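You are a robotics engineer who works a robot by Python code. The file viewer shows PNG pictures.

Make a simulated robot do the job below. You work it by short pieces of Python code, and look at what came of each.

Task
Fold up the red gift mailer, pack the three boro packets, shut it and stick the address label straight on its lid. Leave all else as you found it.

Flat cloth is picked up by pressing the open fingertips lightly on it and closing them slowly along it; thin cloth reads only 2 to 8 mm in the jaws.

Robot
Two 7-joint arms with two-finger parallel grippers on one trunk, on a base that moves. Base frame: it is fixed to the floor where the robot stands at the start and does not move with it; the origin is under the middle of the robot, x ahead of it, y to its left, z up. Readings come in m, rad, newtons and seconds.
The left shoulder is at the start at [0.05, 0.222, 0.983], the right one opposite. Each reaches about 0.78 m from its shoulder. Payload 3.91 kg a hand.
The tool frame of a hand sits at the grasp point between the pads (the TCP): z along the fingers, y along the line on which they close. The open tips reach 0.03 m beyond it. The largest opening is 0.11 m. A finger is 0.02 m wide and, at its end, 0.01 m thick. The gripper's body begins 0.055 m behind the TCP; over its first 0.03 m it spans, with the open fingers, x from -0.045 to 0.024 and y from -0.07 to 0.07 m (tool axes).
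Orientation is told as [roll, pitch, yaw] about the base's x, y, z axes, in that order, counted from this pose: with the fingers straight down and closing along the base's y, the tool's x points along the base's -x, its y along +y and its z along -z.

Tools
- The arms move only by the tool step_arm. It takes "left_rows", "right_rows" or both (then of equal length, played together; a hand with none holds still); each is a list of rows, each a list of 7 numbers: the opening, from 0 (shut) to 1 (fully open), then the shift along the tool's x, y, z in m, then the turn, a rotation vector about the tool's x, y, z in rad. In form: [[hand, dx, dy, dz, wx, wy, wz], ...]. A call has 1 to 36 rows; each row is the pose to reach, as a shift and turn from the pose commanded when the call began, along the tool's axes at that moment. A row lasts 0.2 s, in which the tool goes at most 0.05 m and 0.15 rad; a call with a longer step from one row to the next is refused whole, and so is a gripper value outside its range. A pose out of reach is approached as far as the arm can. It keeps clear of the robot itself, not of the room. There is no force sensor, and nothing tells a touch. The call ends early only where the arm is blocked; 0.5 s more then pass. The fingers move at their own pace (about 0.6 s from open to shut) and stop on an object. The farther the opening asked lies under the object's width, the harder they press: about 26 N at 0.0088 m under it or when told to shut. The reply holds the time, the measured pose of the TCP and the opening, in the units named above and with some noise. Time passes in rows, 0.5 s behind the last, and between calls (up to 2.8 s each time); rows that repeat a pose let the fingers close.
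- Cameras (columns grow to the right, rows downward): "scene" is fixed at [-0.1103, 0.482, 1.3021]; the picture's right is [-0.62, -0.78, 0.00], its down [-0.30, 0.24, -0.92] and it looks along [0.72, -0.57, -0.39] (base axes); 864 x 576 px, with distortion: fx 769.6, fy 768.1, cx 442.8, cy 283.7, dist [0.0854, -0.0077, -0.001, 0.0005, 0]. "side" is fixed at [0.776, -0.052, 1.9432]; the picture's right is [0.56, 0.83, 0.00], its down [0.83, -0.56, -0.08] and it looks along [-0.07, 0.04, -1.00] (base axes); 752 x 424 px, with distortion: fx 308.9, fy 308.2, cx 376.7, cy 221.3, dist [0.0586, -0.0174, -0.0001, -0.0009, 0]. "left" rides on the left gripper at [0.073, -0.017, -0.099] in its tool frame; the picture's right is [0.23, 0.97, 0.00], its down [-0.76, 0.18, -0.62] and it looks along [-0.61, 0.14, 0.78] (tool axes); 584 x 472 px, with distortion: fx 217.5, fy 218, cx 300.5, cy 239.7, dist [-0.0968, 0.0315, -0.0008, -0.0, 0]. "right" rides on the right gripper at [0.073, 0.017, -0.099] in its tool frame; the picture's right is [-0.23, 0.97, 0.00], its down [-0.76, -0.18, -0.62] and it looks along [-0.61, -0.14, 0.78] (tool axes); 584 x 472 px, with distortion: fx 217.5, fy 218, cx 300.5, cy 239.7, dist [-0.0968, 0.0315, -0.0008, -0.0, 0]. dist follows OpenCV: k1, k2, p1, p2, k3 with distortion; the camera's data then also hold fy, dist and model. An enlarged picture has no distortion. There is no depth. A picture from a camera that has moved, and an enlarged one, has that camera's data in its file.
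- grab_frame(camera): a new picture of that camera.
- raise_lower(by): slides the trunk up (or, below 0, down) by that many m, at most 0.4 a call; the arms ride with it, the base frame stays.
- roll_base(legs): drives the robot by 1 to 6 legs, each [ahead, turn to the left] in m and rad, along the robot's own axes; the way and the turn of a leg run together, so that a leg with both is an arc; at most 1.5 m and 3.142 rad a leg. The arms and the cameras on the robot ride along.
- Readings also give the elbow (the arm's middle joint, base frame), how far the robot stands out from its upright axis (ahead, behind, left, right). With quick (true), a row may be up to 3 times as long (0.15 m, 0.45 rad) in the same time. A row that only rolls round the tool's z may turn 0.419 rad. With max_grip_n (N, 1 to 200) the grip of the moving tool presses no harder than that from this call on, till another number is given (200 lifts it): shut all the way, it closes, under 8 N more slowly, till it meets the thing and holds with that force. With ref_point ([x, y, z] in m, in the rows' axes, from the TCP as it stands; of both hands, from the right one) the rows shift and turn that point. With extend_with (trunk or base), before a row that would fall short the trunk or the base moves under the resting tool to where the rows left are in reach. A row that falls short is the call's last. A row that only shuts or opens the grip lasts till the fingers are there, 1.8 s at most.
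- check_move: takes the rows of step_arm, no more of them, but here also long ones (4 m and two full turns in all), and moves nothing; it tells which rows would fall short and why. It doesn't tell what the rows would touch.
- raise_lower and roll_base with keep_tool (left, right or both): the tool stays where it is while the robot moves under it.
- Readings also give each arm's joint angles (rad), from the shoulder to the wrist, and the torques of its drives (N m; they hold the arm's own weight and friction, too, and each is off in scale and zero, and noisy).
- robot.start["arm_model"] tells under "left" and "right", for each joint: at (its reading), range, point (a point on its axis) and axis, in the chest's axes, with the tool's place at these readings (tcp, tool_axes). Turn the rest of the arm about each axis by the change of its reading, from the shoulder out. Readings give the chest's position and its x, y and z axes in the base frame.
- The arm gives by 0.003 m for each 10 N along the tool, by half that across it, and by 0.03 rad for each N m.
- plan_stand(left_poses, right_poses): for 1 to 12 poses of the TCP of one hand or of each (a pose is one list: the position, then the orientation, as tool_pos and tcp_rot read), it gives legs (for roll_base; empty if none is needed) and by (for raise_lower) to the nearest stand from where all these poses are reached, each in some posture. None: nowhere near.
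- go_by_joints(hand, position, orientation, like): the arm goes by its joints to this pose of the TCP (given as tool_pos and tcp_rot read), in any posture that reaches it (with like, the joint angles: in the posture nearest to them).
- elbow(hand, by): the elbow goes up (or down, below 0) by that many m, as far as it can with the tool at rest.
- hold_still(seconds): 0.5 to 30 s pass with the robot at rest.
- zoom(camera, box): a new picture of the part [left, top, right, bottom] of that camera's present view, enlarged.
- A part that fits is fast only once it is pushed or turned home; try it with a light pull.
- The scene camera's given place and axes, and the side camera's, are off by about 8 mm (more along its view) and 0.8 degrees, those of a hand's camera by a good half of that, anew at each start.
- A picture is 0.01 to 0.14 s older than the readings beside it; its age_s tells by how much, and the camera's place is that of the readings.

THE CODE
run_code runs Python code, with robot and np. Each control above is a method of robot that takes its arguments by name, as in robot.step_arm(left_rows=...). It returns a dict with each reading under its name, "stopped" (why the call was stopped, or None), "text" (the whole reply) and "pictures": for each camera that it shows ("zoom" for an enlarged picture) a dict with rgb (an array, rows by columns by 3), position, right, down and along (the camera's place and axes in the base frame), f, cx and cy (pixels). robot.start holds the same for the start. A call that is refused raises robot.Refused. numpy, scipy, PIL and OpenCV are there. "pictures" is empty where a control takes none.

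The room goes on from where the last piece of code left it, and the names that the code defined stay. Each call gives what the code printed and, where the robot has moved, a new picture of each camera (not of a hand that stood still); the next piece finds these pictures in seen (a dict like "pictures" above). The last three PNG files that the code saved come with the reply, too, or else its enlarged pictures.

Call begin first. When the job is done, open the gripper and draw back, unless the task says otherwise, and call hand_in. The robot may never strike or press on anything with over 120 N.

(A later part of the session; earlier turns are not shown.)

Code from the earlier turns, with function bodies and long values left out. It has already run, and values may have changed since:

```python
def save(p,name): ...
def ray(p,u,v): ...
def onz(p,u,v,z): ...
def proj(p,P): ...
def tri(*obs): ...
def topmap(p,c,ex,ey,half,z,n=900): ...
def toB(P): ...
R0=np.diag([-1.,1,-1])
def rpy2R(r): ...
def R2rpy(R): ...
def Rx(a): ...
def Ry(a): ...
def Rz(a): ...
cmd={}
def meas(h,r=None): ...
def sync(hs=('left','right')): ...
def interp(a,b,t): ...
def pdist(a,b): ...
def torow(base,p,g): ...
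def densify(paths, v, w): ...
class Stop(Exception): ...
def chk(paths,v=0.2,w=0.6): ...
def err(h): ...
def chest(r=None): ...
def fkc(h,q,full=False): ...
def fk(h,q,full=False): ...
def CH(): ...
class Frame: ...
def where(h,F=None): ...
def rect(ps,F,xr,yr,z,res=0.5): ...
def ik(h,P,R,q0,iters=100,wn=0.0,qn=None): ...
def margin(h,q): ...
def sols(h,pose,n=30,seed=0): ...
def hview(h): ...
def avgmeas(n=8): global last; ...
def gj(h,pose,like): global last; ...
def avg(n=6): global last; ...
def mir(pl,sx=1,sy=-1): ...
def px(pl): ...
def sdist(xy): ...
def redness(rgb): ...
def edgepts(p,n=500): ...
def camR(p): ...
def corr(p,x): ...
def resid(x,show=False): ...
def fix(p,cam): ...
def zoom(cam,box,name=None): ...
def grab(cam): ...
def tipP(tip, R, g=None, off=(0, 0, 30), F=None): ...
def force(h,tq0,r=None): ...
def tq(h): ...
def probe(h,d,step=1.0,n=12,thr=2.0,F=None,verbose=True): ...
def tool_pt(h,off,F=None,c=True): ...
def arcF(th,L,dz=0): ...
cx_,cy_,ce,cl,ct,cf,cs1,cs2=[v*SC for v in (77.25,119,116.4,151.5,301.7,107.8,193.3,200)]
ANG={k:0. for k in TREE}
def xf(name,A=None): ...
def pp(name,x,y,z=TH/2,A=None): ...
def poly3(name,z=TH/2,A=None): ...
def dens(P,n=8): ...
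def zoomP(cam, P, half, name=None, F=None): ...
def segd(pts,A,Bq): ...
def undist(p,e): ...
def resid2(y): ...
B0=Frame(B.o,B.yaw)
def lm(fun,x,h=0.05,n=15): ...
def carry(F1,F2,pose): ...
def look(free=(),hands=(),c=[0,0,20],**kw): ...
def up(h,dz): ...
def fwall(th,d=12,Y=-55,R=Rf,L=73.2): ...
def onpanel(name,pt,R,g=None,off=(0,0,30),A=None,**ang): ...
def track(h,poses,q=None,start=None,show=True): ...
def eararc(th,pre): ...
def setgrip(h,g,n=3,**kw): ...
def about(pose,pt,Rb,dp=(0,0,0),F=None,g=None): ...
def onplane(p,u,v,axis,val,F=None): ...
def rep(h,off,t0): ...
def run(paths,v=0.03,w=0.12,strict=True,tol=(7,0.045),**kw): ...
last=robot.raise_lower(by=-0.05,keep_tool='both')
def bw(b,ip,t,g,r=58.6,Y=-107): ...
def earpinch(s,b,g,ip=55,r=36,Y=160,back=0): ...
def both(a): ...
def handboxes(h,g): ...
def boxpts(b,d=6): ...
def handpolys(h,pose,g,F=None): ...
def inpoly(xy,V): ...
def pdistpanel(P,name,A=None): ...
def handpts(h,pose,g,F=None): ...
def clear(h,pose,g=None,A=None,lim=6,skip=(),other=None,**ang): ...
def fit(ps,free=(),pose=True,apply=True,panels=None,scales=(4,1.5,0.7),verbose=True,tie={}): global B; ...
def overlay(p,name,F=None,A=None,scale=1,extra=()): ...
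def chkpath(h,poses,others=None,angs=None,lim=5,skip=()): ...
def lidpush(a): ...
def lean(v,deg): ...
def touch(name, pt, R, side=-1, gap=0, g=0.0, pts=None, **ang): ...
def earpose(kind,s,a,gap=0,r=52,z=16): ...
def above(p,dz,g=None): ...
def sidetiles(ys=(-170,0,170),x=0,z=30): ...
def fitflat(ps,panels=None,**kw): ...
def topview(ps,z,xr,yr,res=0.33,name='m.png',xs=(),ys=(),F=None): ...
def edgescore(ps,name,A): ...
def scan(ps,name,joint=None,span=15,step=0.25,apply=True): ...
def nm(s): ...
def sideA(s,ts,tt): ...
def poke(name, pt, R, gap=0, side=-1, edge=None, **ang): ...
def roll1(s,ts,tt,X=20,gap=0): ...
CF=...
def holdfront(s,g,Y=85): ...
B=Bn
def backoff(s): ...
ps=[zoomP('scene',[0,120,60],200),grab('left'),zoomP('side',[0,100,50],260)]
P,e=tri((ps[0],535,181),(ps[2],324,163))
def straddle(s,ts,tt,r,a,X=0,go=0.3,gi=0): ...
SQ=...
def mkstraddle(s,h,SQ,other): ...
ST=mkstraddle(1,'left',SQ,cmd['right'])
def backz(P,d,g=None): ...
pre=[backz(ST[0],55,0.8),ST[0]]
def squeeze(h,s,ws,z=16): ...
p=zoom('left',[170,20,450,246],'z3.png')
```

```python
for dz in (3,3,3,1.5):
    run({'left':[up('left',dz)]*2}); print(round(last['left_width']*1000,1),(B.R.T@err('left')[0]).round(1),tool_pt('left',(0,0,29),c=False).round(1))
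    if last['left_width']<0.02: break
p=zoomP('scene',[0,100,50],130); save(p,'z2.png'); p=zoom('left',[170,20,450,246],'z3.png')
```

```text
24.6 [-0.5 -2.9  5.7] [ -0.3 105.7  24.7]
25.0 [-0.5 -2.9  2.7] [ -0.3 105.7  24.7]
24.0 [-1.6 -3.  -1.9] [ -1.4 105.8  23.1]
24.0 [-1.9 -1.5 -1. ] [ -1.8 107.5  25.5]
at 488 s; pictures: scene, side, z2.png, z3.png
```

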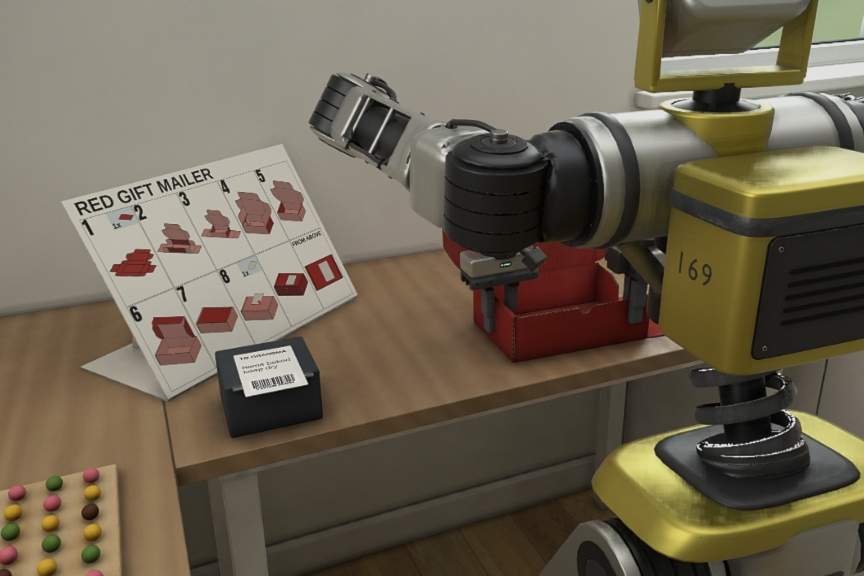

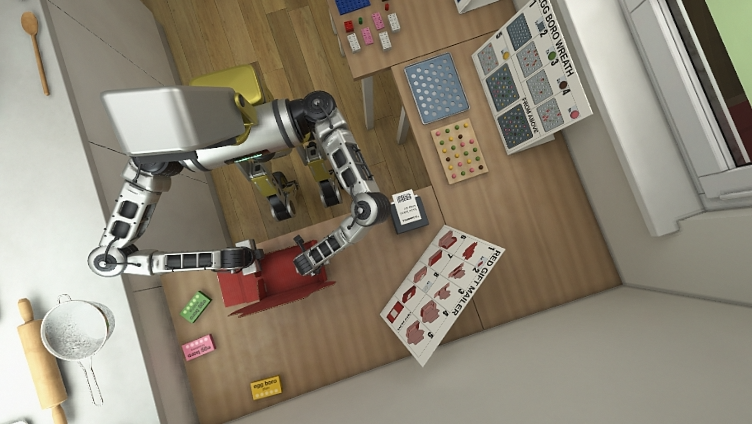

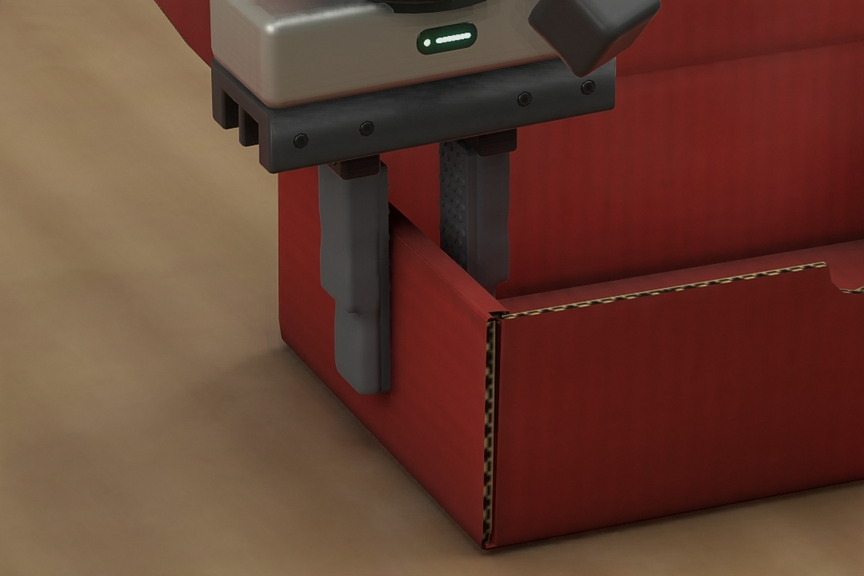

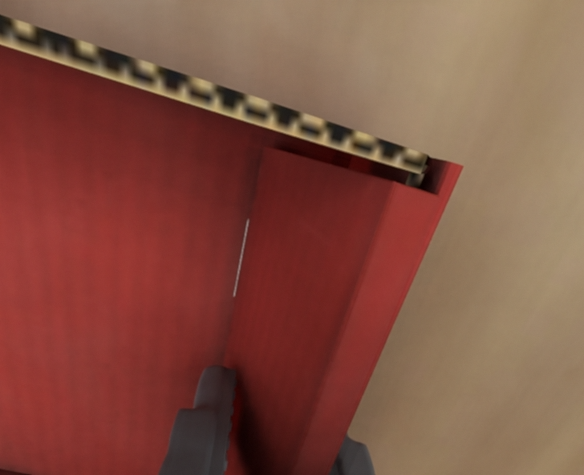

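```python
p1=zoom('left',[245,100,335,173],'z1.png'); p2=zoom('left',[335,65,415,130],'z2.png'); p3=zoomP('scene',[-74,113,72],35,'z3.png')
print(onplane(p1,*proj(p1,B.P([-41,92,3]))[0],2,3))
```

```text
[-41.0028  91.9973   3.    ]
at 488 s; pictures: z1.png, z2.png, z3.png
```

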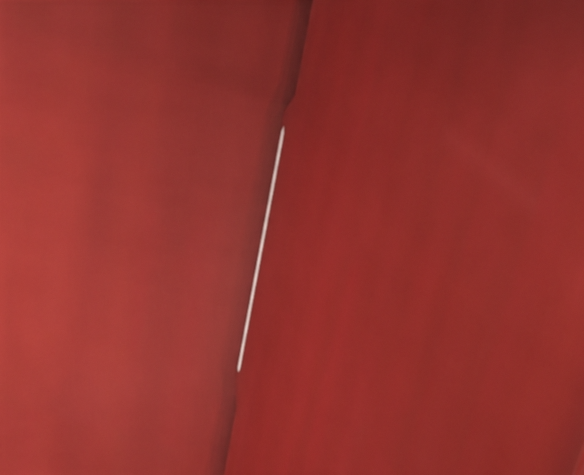

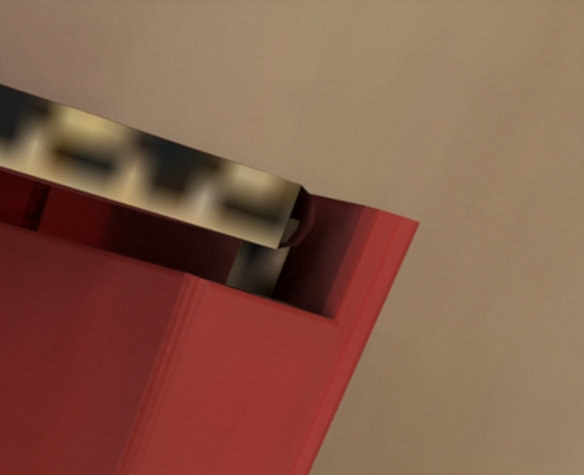

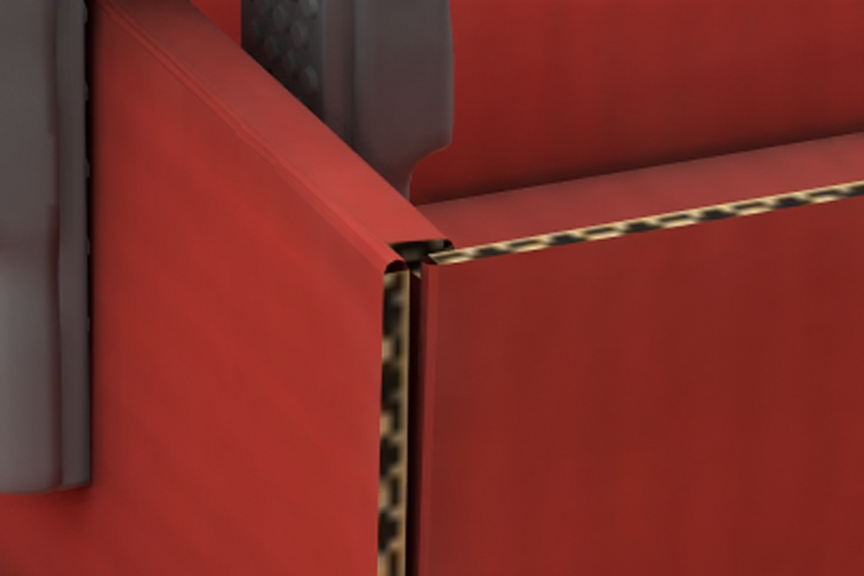

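```python
for z in (3,5,7): print(onplane(p1,261,250,2,z))
G0=cmd['left']; c=tool_pt('left',(0,12,29))
for d in (1.5,3,4.5,6):
    run({'left':[about(G0,c,Rx(-d))]*2}); print(d,round(last['left_width']*1000,1),(B.R.T@err('left')[0]).round(1),(B.R.T@err('left')[1]).round(3))
    if last['left_width']<0.016: break
p=zoomP('scene',[0,100,50],130); save(p,'z2.png'); p=zoom('left',[170,20,450,246],'z3.png')
```

```text
[-38.8188  89.2187   3.    ]
[-39.3068  89.2823   5.    ]
[-39.7947  89.3459   7.    ]
1.5 21.7 [-0.5 -1.4 -0.6] [ 0.006 -0.006 -0.002]
3 19.2 [-0.7 -1.1 -1.4] [ 0.002 -0.006  0.001]
4.5 16.7 [-1.3  0.8 -1.7] [ 0.007 -0.007  0.003]
6 14.9 [-1.   0.9 -0.9] [ 0.011 -0.004 -0.001]
at 491 s; pictures: scene, left, side, z2.png, z3.png
```

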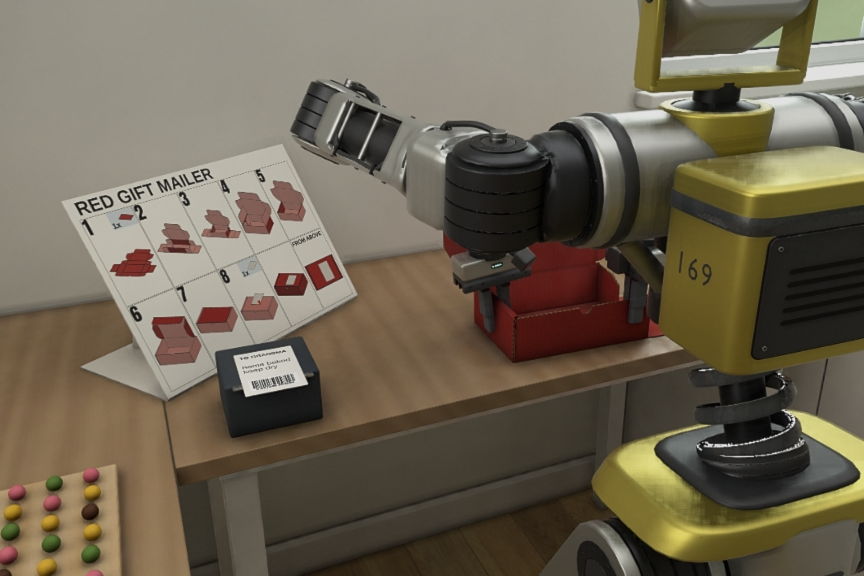

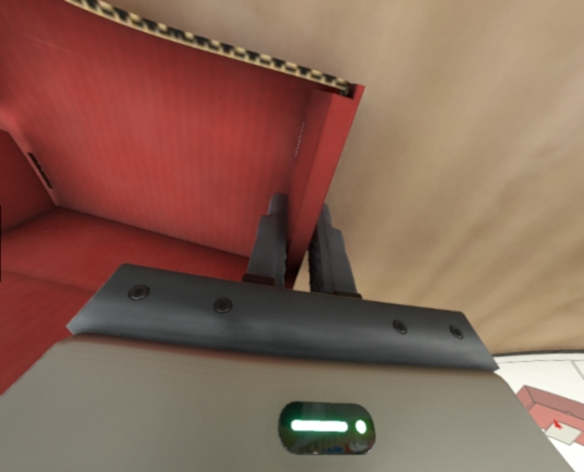

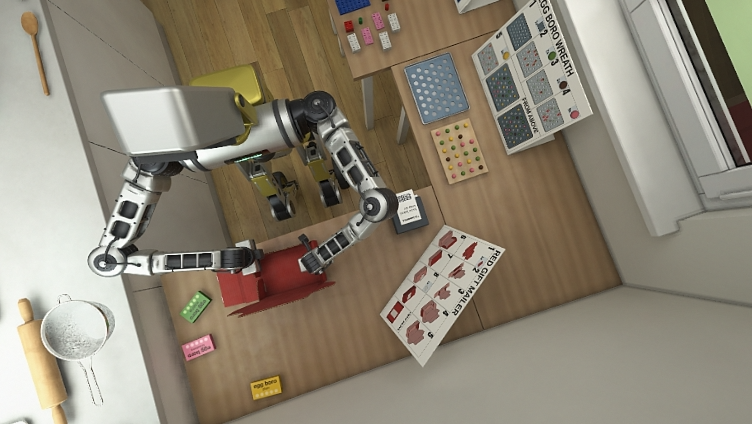

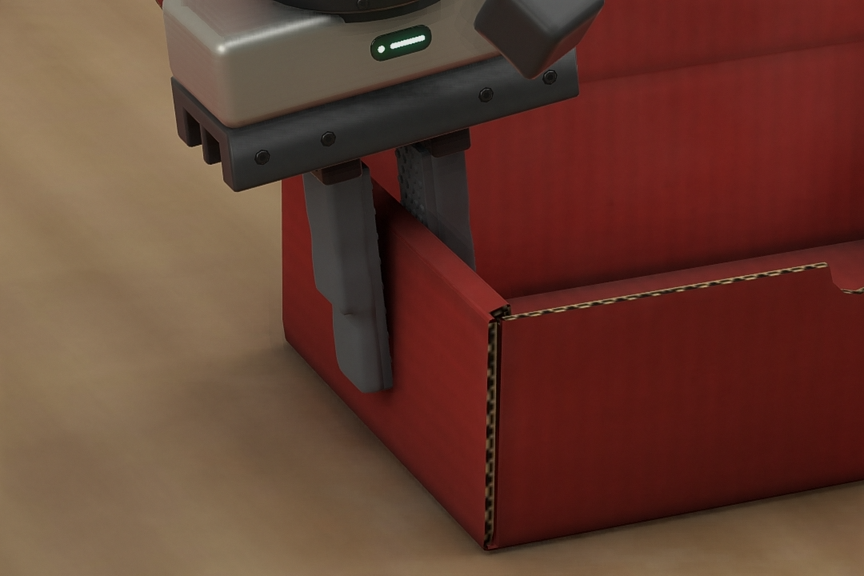

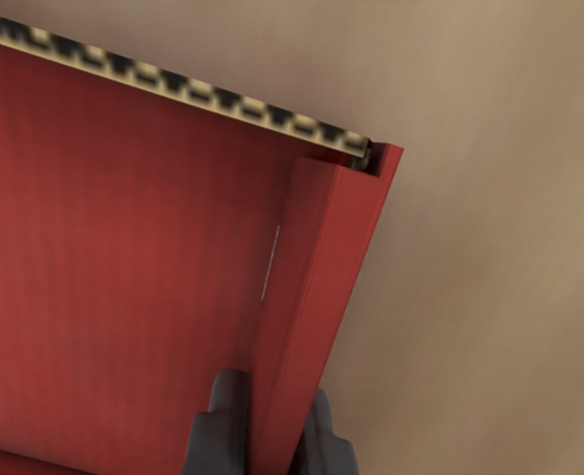

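```python
zc=tool_pt('left',(0,0,29))[2]; print(zc,tool_pt('left',(0,0,29)))
for t in (7,6,4.5,3,1.5,0):
    we=max(9.6,last['left_width']*1000-1)
    run({'left':[tipP([0,119.4-we/2,zc],Rx(-t)@R0,0.0,(0,0,29))]*2}); print(t,round(last['left_width']*1000,1),(B.R.T@err('left')[0]).round(1),(B.R.T@err('left')[1]).round(3))
p=zoomP('scene',[0,100,50],130); save(p,'z2.png'); p=zoom('left',[170,20,450,246],'z3.png')
```

```text
27.752190926946138 [  0.     109.1485  27.7522]
7 14.8 [-1.  -1.2 -1.6] [ 0.001 -0.007  0.003]
6 14.6 [-1.3 -1.2 -0.5] [-0.001 -0.005  0.002]
4.5 14.5 [-2.1 -2.2 -1. ] [-0.002 -0.007 -0.001]
3 14.2 [-1.7 -0.8 -1.4] [-0.002 -0.005 -0.001]
1.5 14.1 [-1.9 -0.7 -1.3] [-0.006 -0.005  0.003]
0 14.1 [-2.3 -1.3 -0.2] [-0.01  -0.007  0.002]
at 495 s; pictures: scene, left, side, z2.png, z3.png
```

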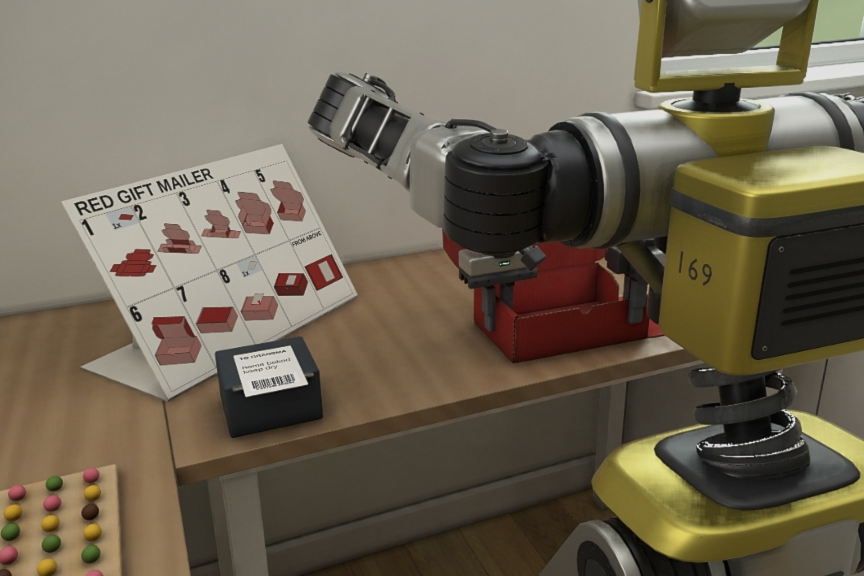

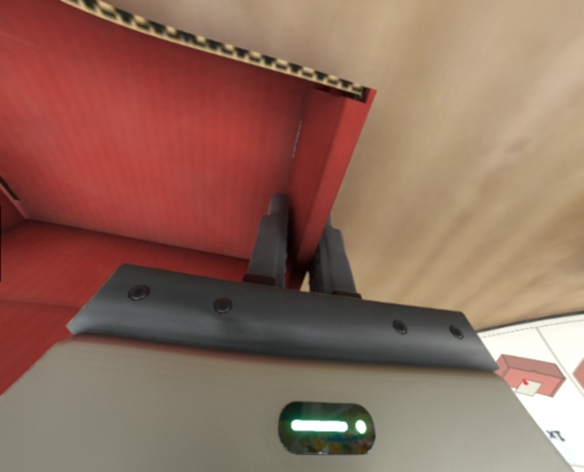

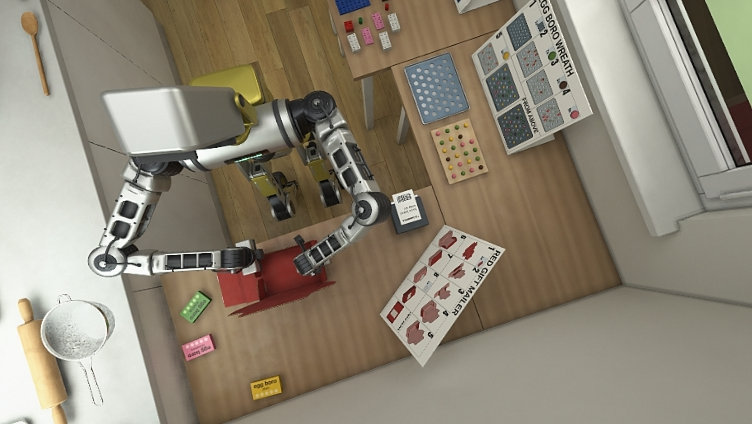

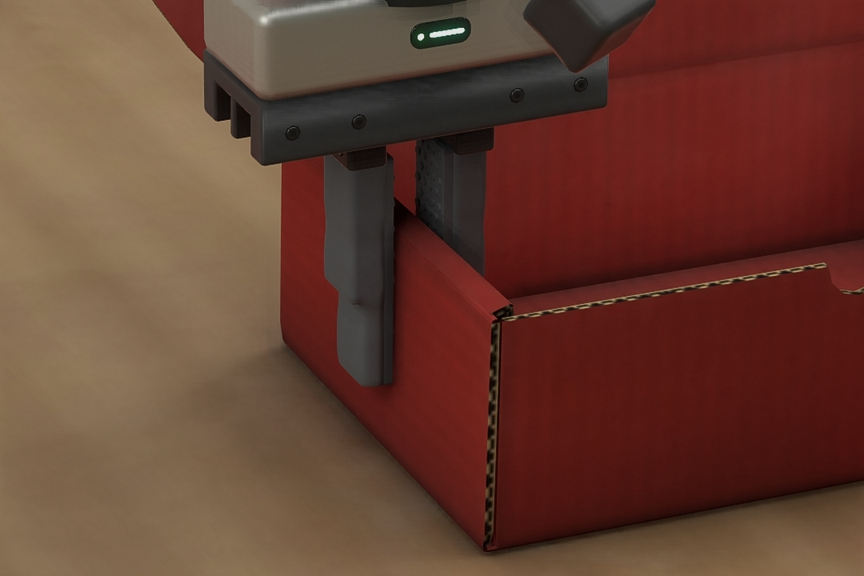

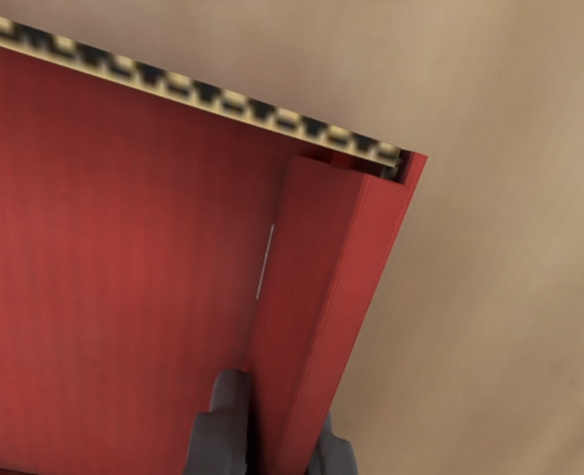

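```python
run({'left':[tipP([0,110.5,zc],R0,0.21,(0,0,29))]*3})
p=zoom('left',[170,20,450,246],'z1.png')
run({'left':[tipP([0,110.5,7.5],R0,0.21,(0,0,29))]},v=0.005); print((B.R.T@err('left')[0]).round(1))
for y,g in ((111.5,0.12),(112.5,0.0),(113.5,0.0),(114.5,0.0)):
    run({'left':[tipP([0,y,7.5],R0,g,(0,0,29))]*3}); print(y,round(last['left_width']*1000,1),(B.R.T@err('left')[0]).round(1),(B.R.T@err('left')[1]).round(3))
p=zoomP('scene',[0,100,50],130); save(p,'z2.png'); p=zoom('left',[170,20,450,246],'z3.png')
```

```text
[-1.1 -2.5  2.5]
111.5 18.5 [-1.2 -1.3  1.2] [-0.008 -0.006  0.001]
112.5 9.0 [-0.7  1.9  2.3] [ 0.003 -0.003 -0.001]
113.5 8.9 [-0.7  0.9  2.3] [ 0.003 -0.003 -0.001]
114.5 8.9 [-0.7 -0.1  2.3] [ 0.004 -0.003 -0.001]
at 500 s; pictures: scene, left, side, z1.png, z2.png, z3.png
```

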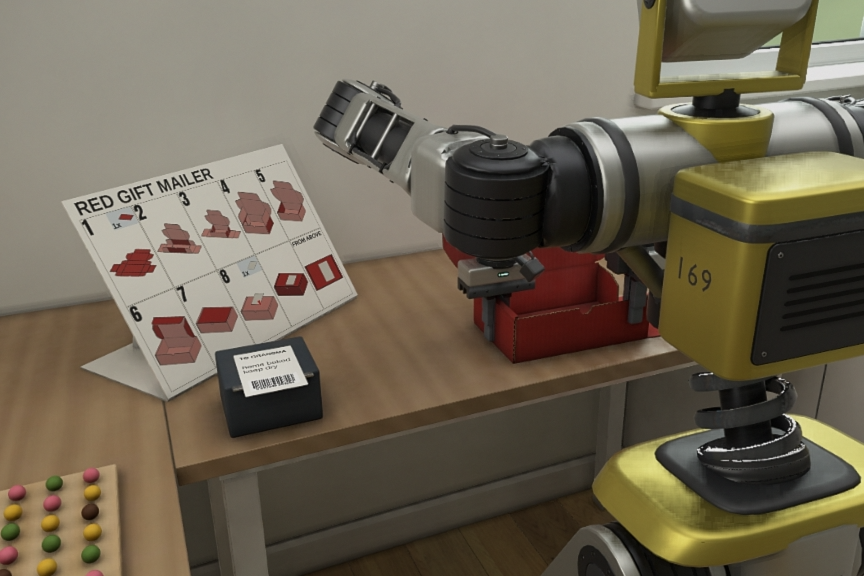

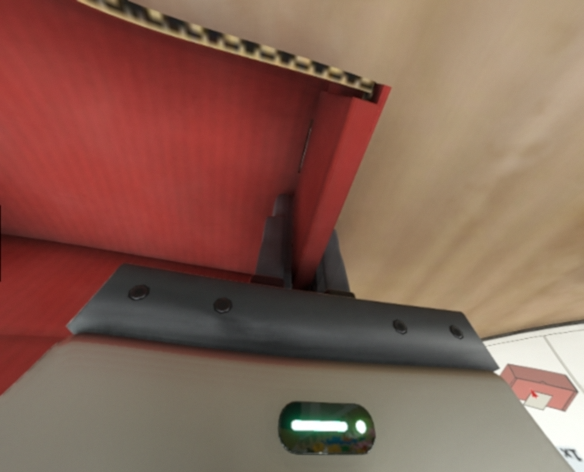

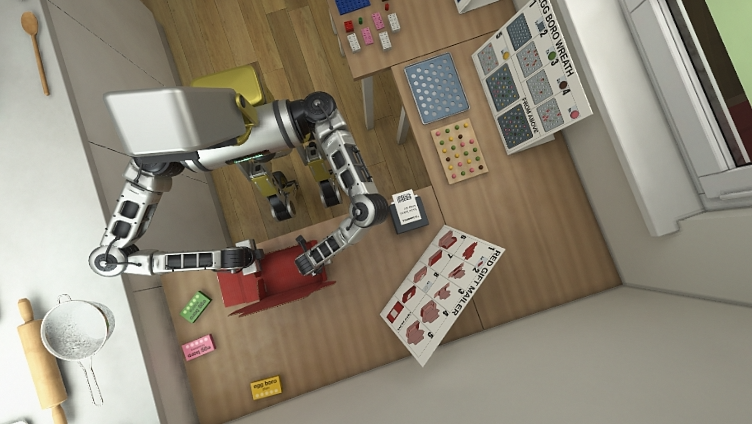

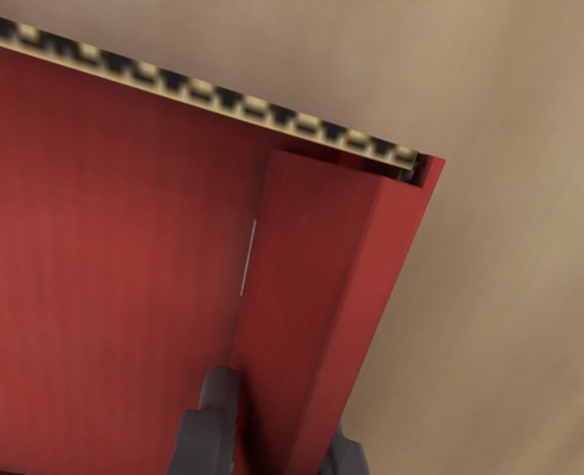

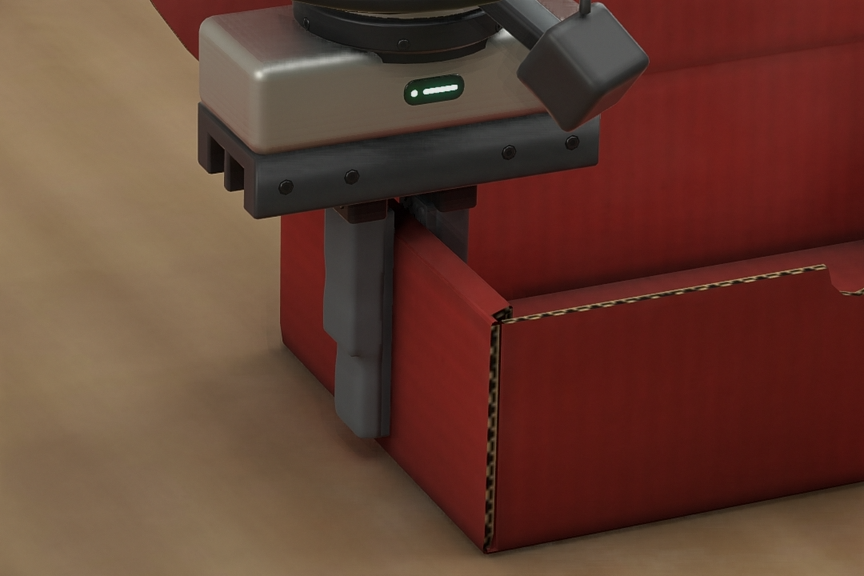

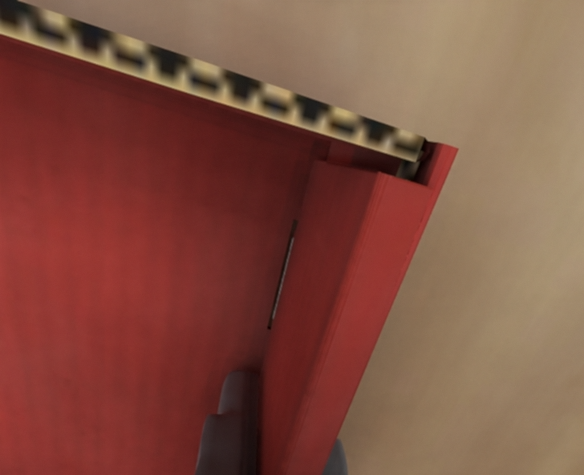

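```python
run({'left':[tipP([0,114.5,9.5],R0,0.0,(0,0,29))]*2})
for w in (5,8.3,11.5):
    setgrip('left',w/110); print(w,round(last['left_width']*1000,1))
p=zoom('left',[250,70,400,191],'z1.png'); p3=zoomP('scene',[-74,113,72],35,'z2.png')
setgrip('left',0.17); setgrip('left',0.3)
p=zoom('left',[250,70,400,191],'z3.png')
```

```text
5 9.0
8.3 9.1
11.5 11.4
at 505 s; pictures: scene, left, side, z1.png, z2.png, z3.png
```

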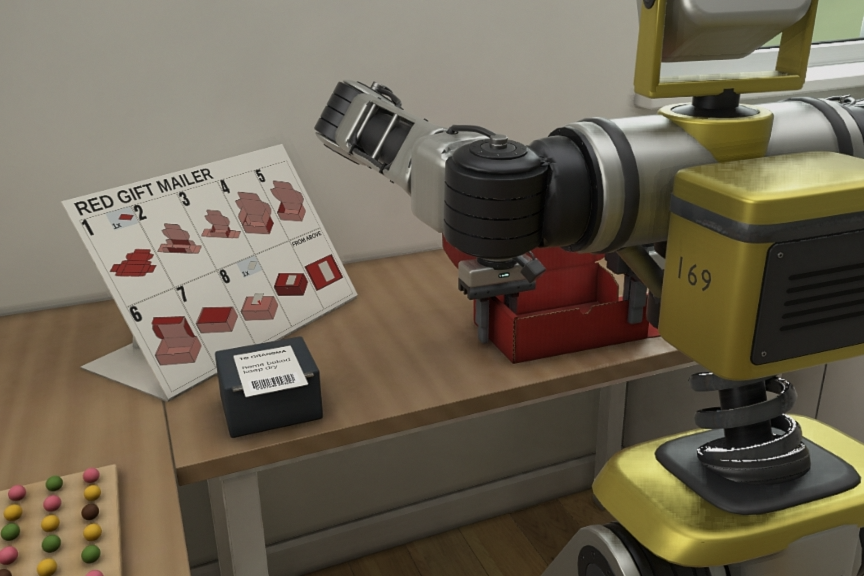

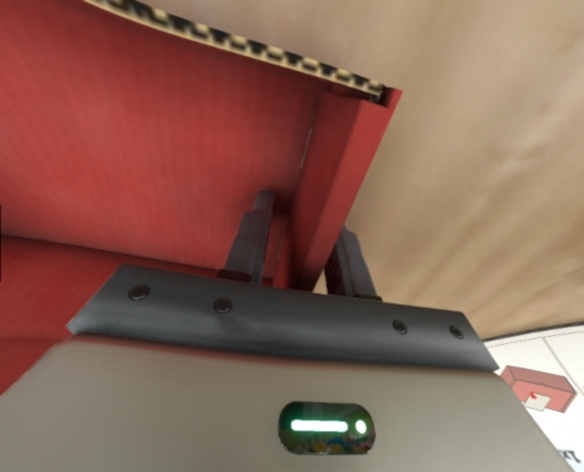

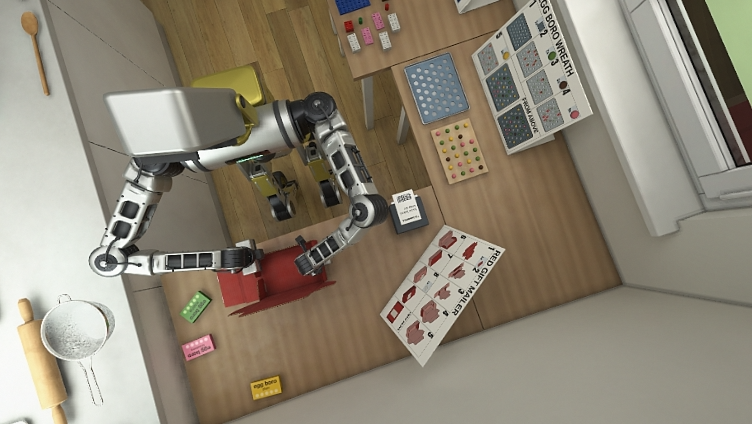

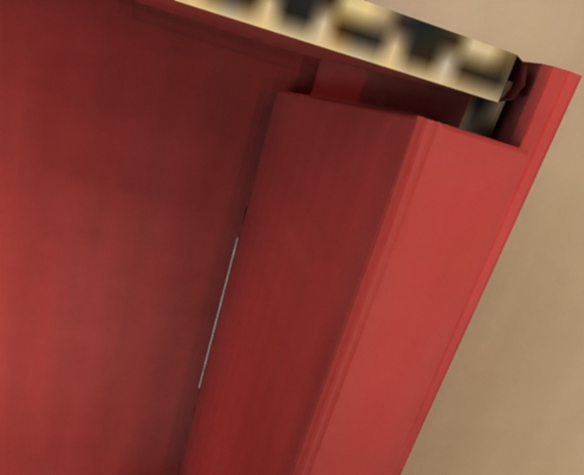

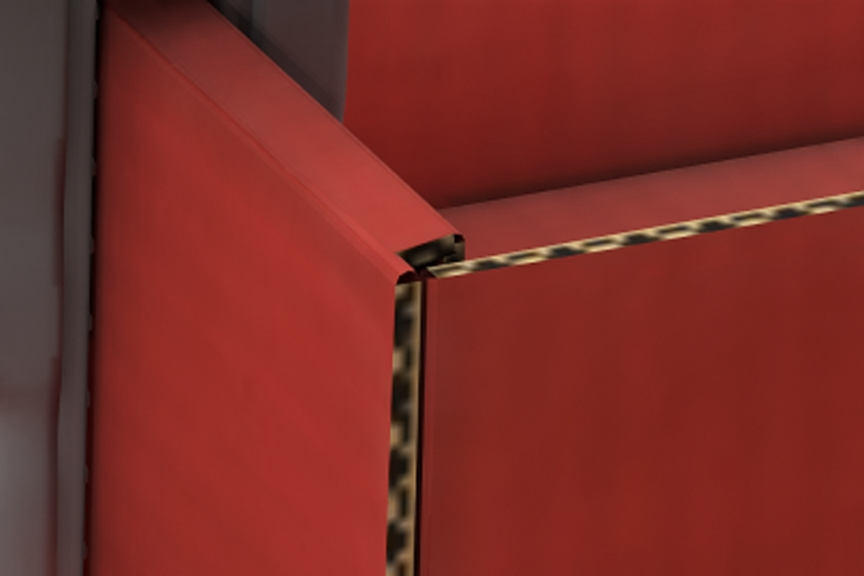

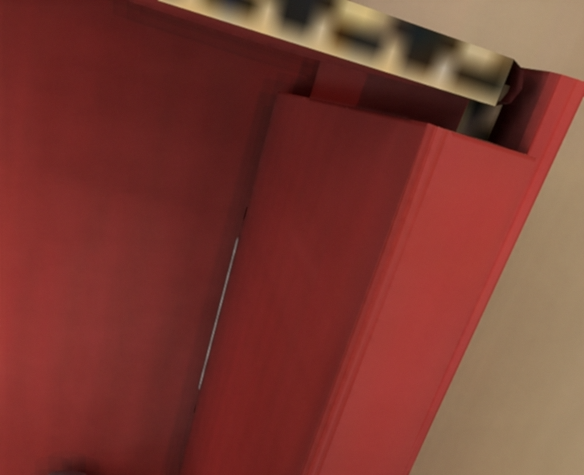

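```python
run({'left':[tipP([0,114,92],R0,0.3)]},v=0.012); run({'left':[tipP([0,111,90],R0,0.0)]*3})
run({'left':[tipP([0,111,82],R0,0.0)]},v=0.005); tL=tq('left')
for z in (79,77.5,76,74,72,70,68):
    run({'left':[tipP([0,111,z],R0,0.0)]}); print(z,tool_pt('left',(0,0,30),c=False).round(1),force('left',tL).round(1))
p3=zoomP('scene',[-74,113,72],35,'z2.png')
run({'left':[tipP([0,111,95],R0,0.0)]},v=0.008)
p3=zoomP('scene',[-74,113,72],35,'z1.png')
V=tipP([25,60,95],Rx(12)@R0,0.9); chkpath('left',[V],cmd['right']); run({'left':[V]},v=0.015)
p=zoomP('left',[0,108,10],90,'z3.png')
```

```text
79 [ -1.3 109.9  79.4] [-0.2 -0.1  0.6]
77.5 [  0.1 109.7  77.2] [-0.9  0.2  2.9]
76 [  0.2 109.7  77.1] [-1.   0.6  5.3]
74 [  0.2 109.4  77. ] [-1.1  0.4  7.4]
72 [ -1.2 108.2  77.6] [ 0.7  0.2 10.5]
DEV left [-1.5 -3.2  7.1] [ 0.006 -0.008  0.007]
70 [ -1.2 108.   77.1] [-0.6  1.2 14.4]
DEV left [-0.4 -2.7  8.7] [ 0.004 -0.009  0.007]
68 [ -0.1 108.4  76.7] [-1.4 -0.1 16.3]
0 {('otherhand',): 16.1}
at 514 s; pictures: scene, left, side, z2.png, z1.png, z3.png
```

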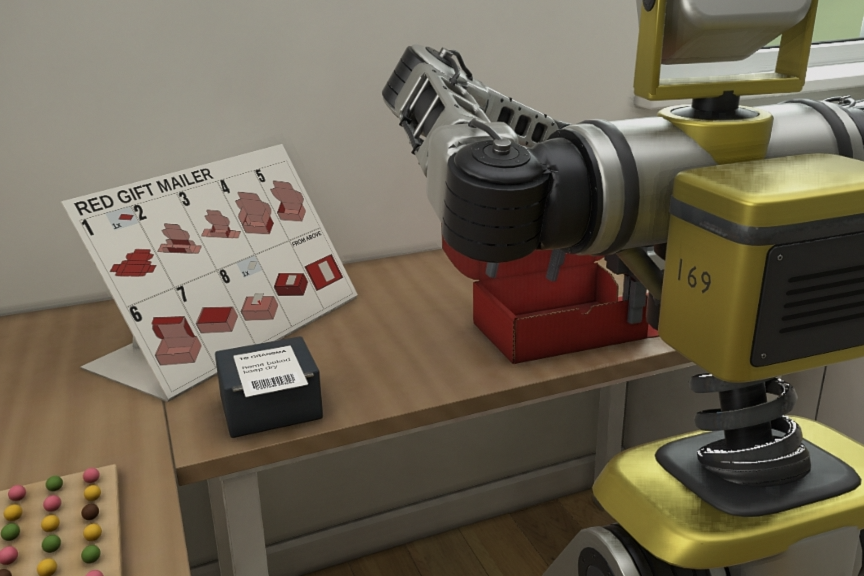

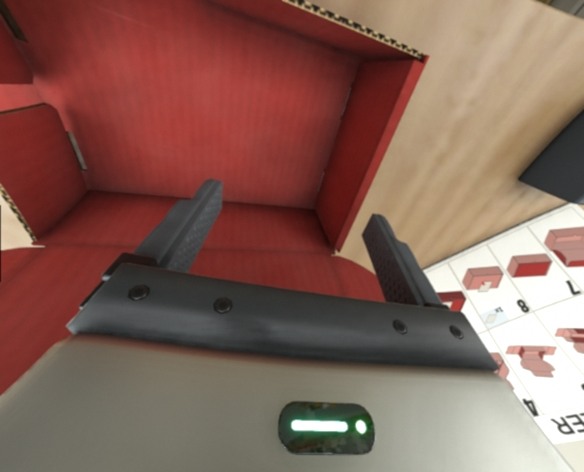

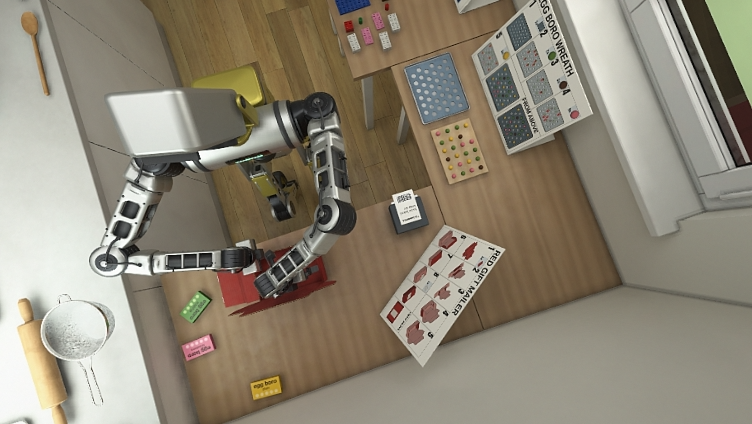

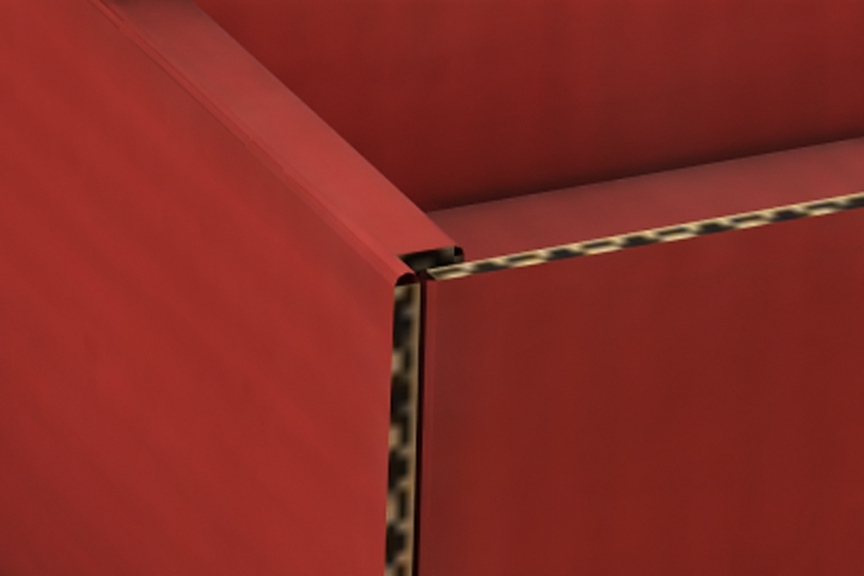

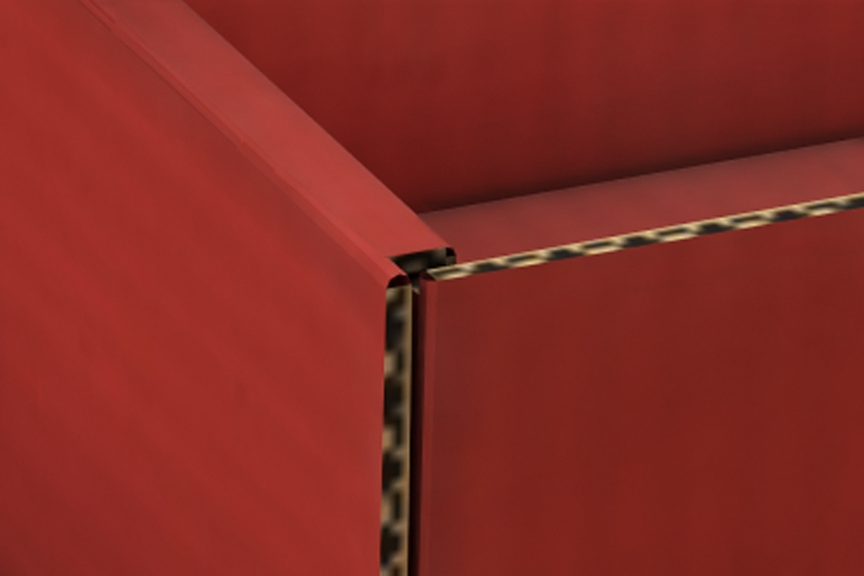

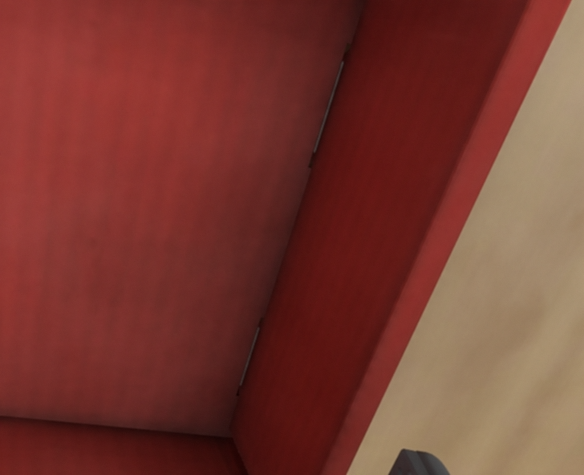

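```python
p=zoomP('left',[-41,109,3],25,'z1.png')
ANG.update(sideA(1,90,180))
run({'left':[tipP([0,130,130],R0,0.35)]},v=0.02)
setgrip('right',0.3)
run({'right':[up('right',65),tipP([-40,-200,110],Rz(40)@R0,0.0),tipP([20,-290,70],Rx(25)@R0,0.0)],'left':[cmd['left']]*3},v=0.02)
T=sidetiles(); FR=['sideR','topR','innerR']; fitflat(T,FR); scan(T,'front',span=6); scan(T,'earFR'); scan(T,'earBR')
im=topview(T,75,(-110,110),(-200,200),0.33,'m1.png',xs=(-cx_,cx_),ys=(-ce,119.4,110))
```

```text
fit shift [-0.7   0.35 -0.07] {} inl 0.18 B0: [-34.4 -72.5] -0.21
front 90.1 score 25.2 / 2.8
earFR 88.6 score 27.1 / 3.5
earBR 93.1 score 25.9 / 3.5
at 521 s; pictures: scene, right, left, side, z1.png, m1.png
```

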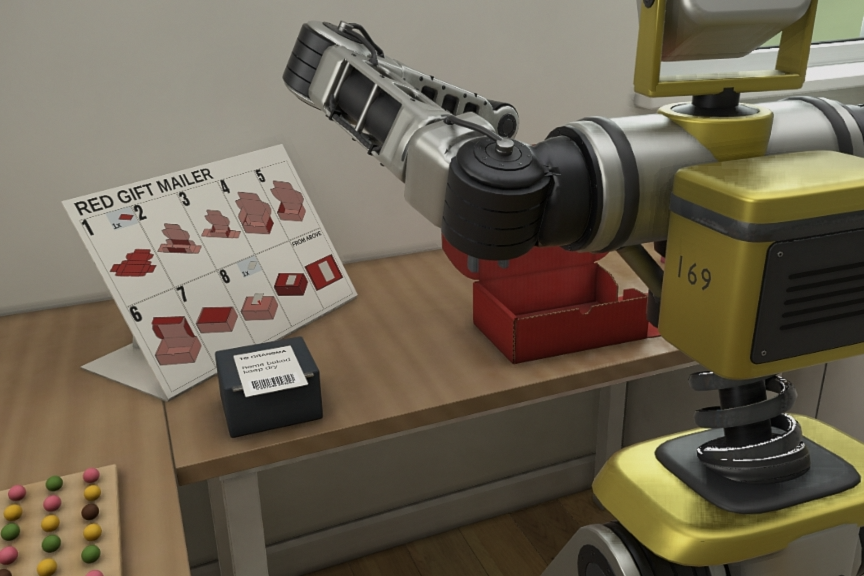

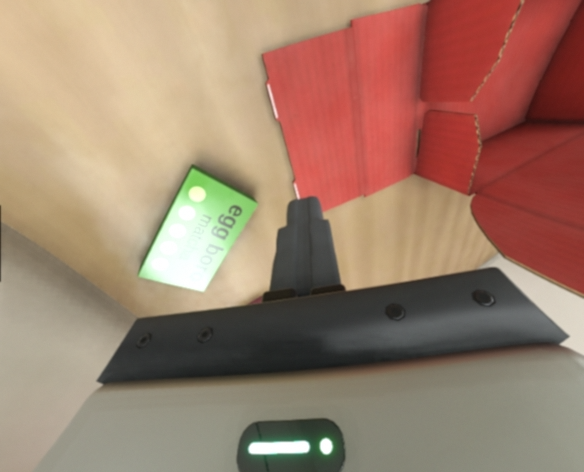

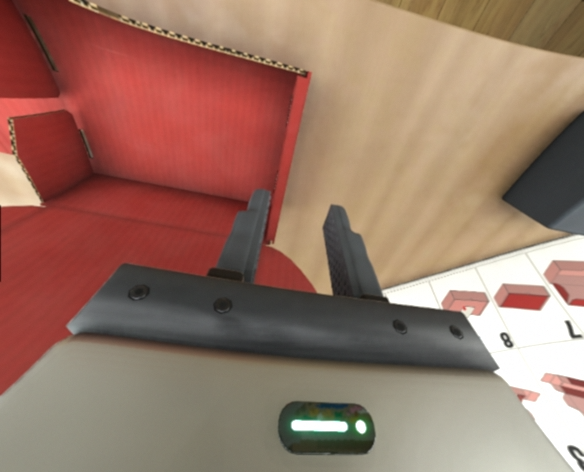

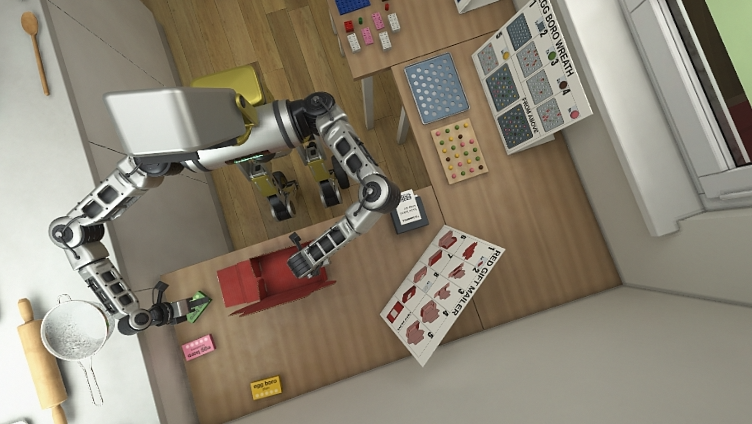

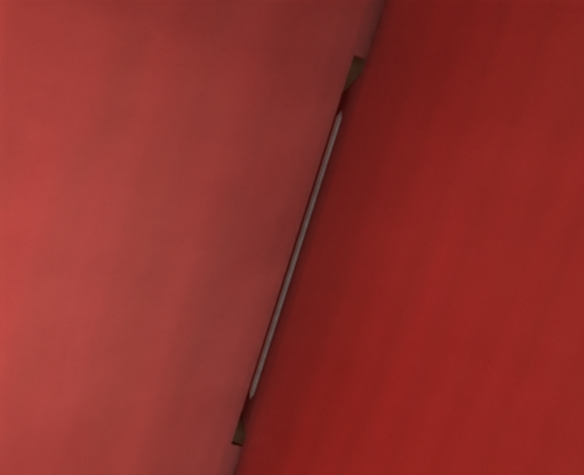

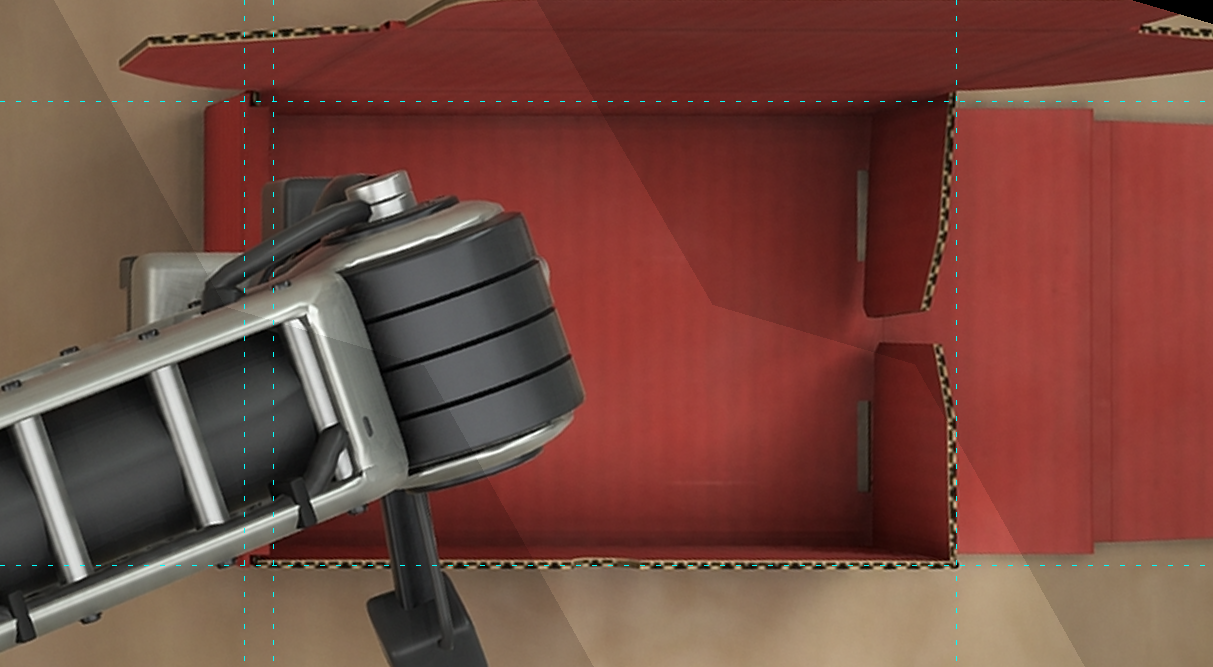

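```python
ANG.update(back=88)
H=holdfront(1,0.3,80); pl=[tipP([-60,110,125],Rz(-50)@R0,0.3),above(H,65),H]
chkpath('left',pl); run({'left':pl},v=0.018); setgrip('left',0.0); print(last['left_width'])
Bn=Frame(B0.P([-35,20,0]),B0.yaw); Hn=carry(B,Bn,cmd['left'])
run({'left':[up('left',1),above(Hn,1),Hn]},v=0.008); B=Bn
T=sidetiles(); fit(T,panels=FR,scales=(4,2,0.7))
Hn=cmd['left']
run({'left':[about(Hn,[0,cy_,0],Rx(-6.5))]},v=0.004,w=0.02)
PR=[roll1(-1,ts,tt,10) for (ts,tt) in CF]
for (ts,tt),P in zip(CF,PR):
    c=[e for e in clear('right',P,lim=8,other=Hn,**sideA(-1,ts,tt)) if e[1]!='innerR']
    if c: print(ts,tt,c)
pre=[(PR[0][0]+B.R@[0,-0.022,0.06],PR[0][1],0.0),(PR[0][0]+B.R@[0,-0.018,0.008],PR[0][1],0.0),above(PR[0],3)]
print(chk({'right':pre+PR}))
run({'right':pre[:1]},v=0.015)
p=grab('right'); overlay(p,'z1.png',scale=1.5,extra=[np.array([[-71,-267,45],[71,-267,45]])])
```

```text
0.0028
fit shift [-0.39 -0.09  0.07] {} inl 0.18 B0: [-35.4  19.9] 0.07
every row is in reach
at 533 s; pictures: scene, right, left, side, z1.png
```

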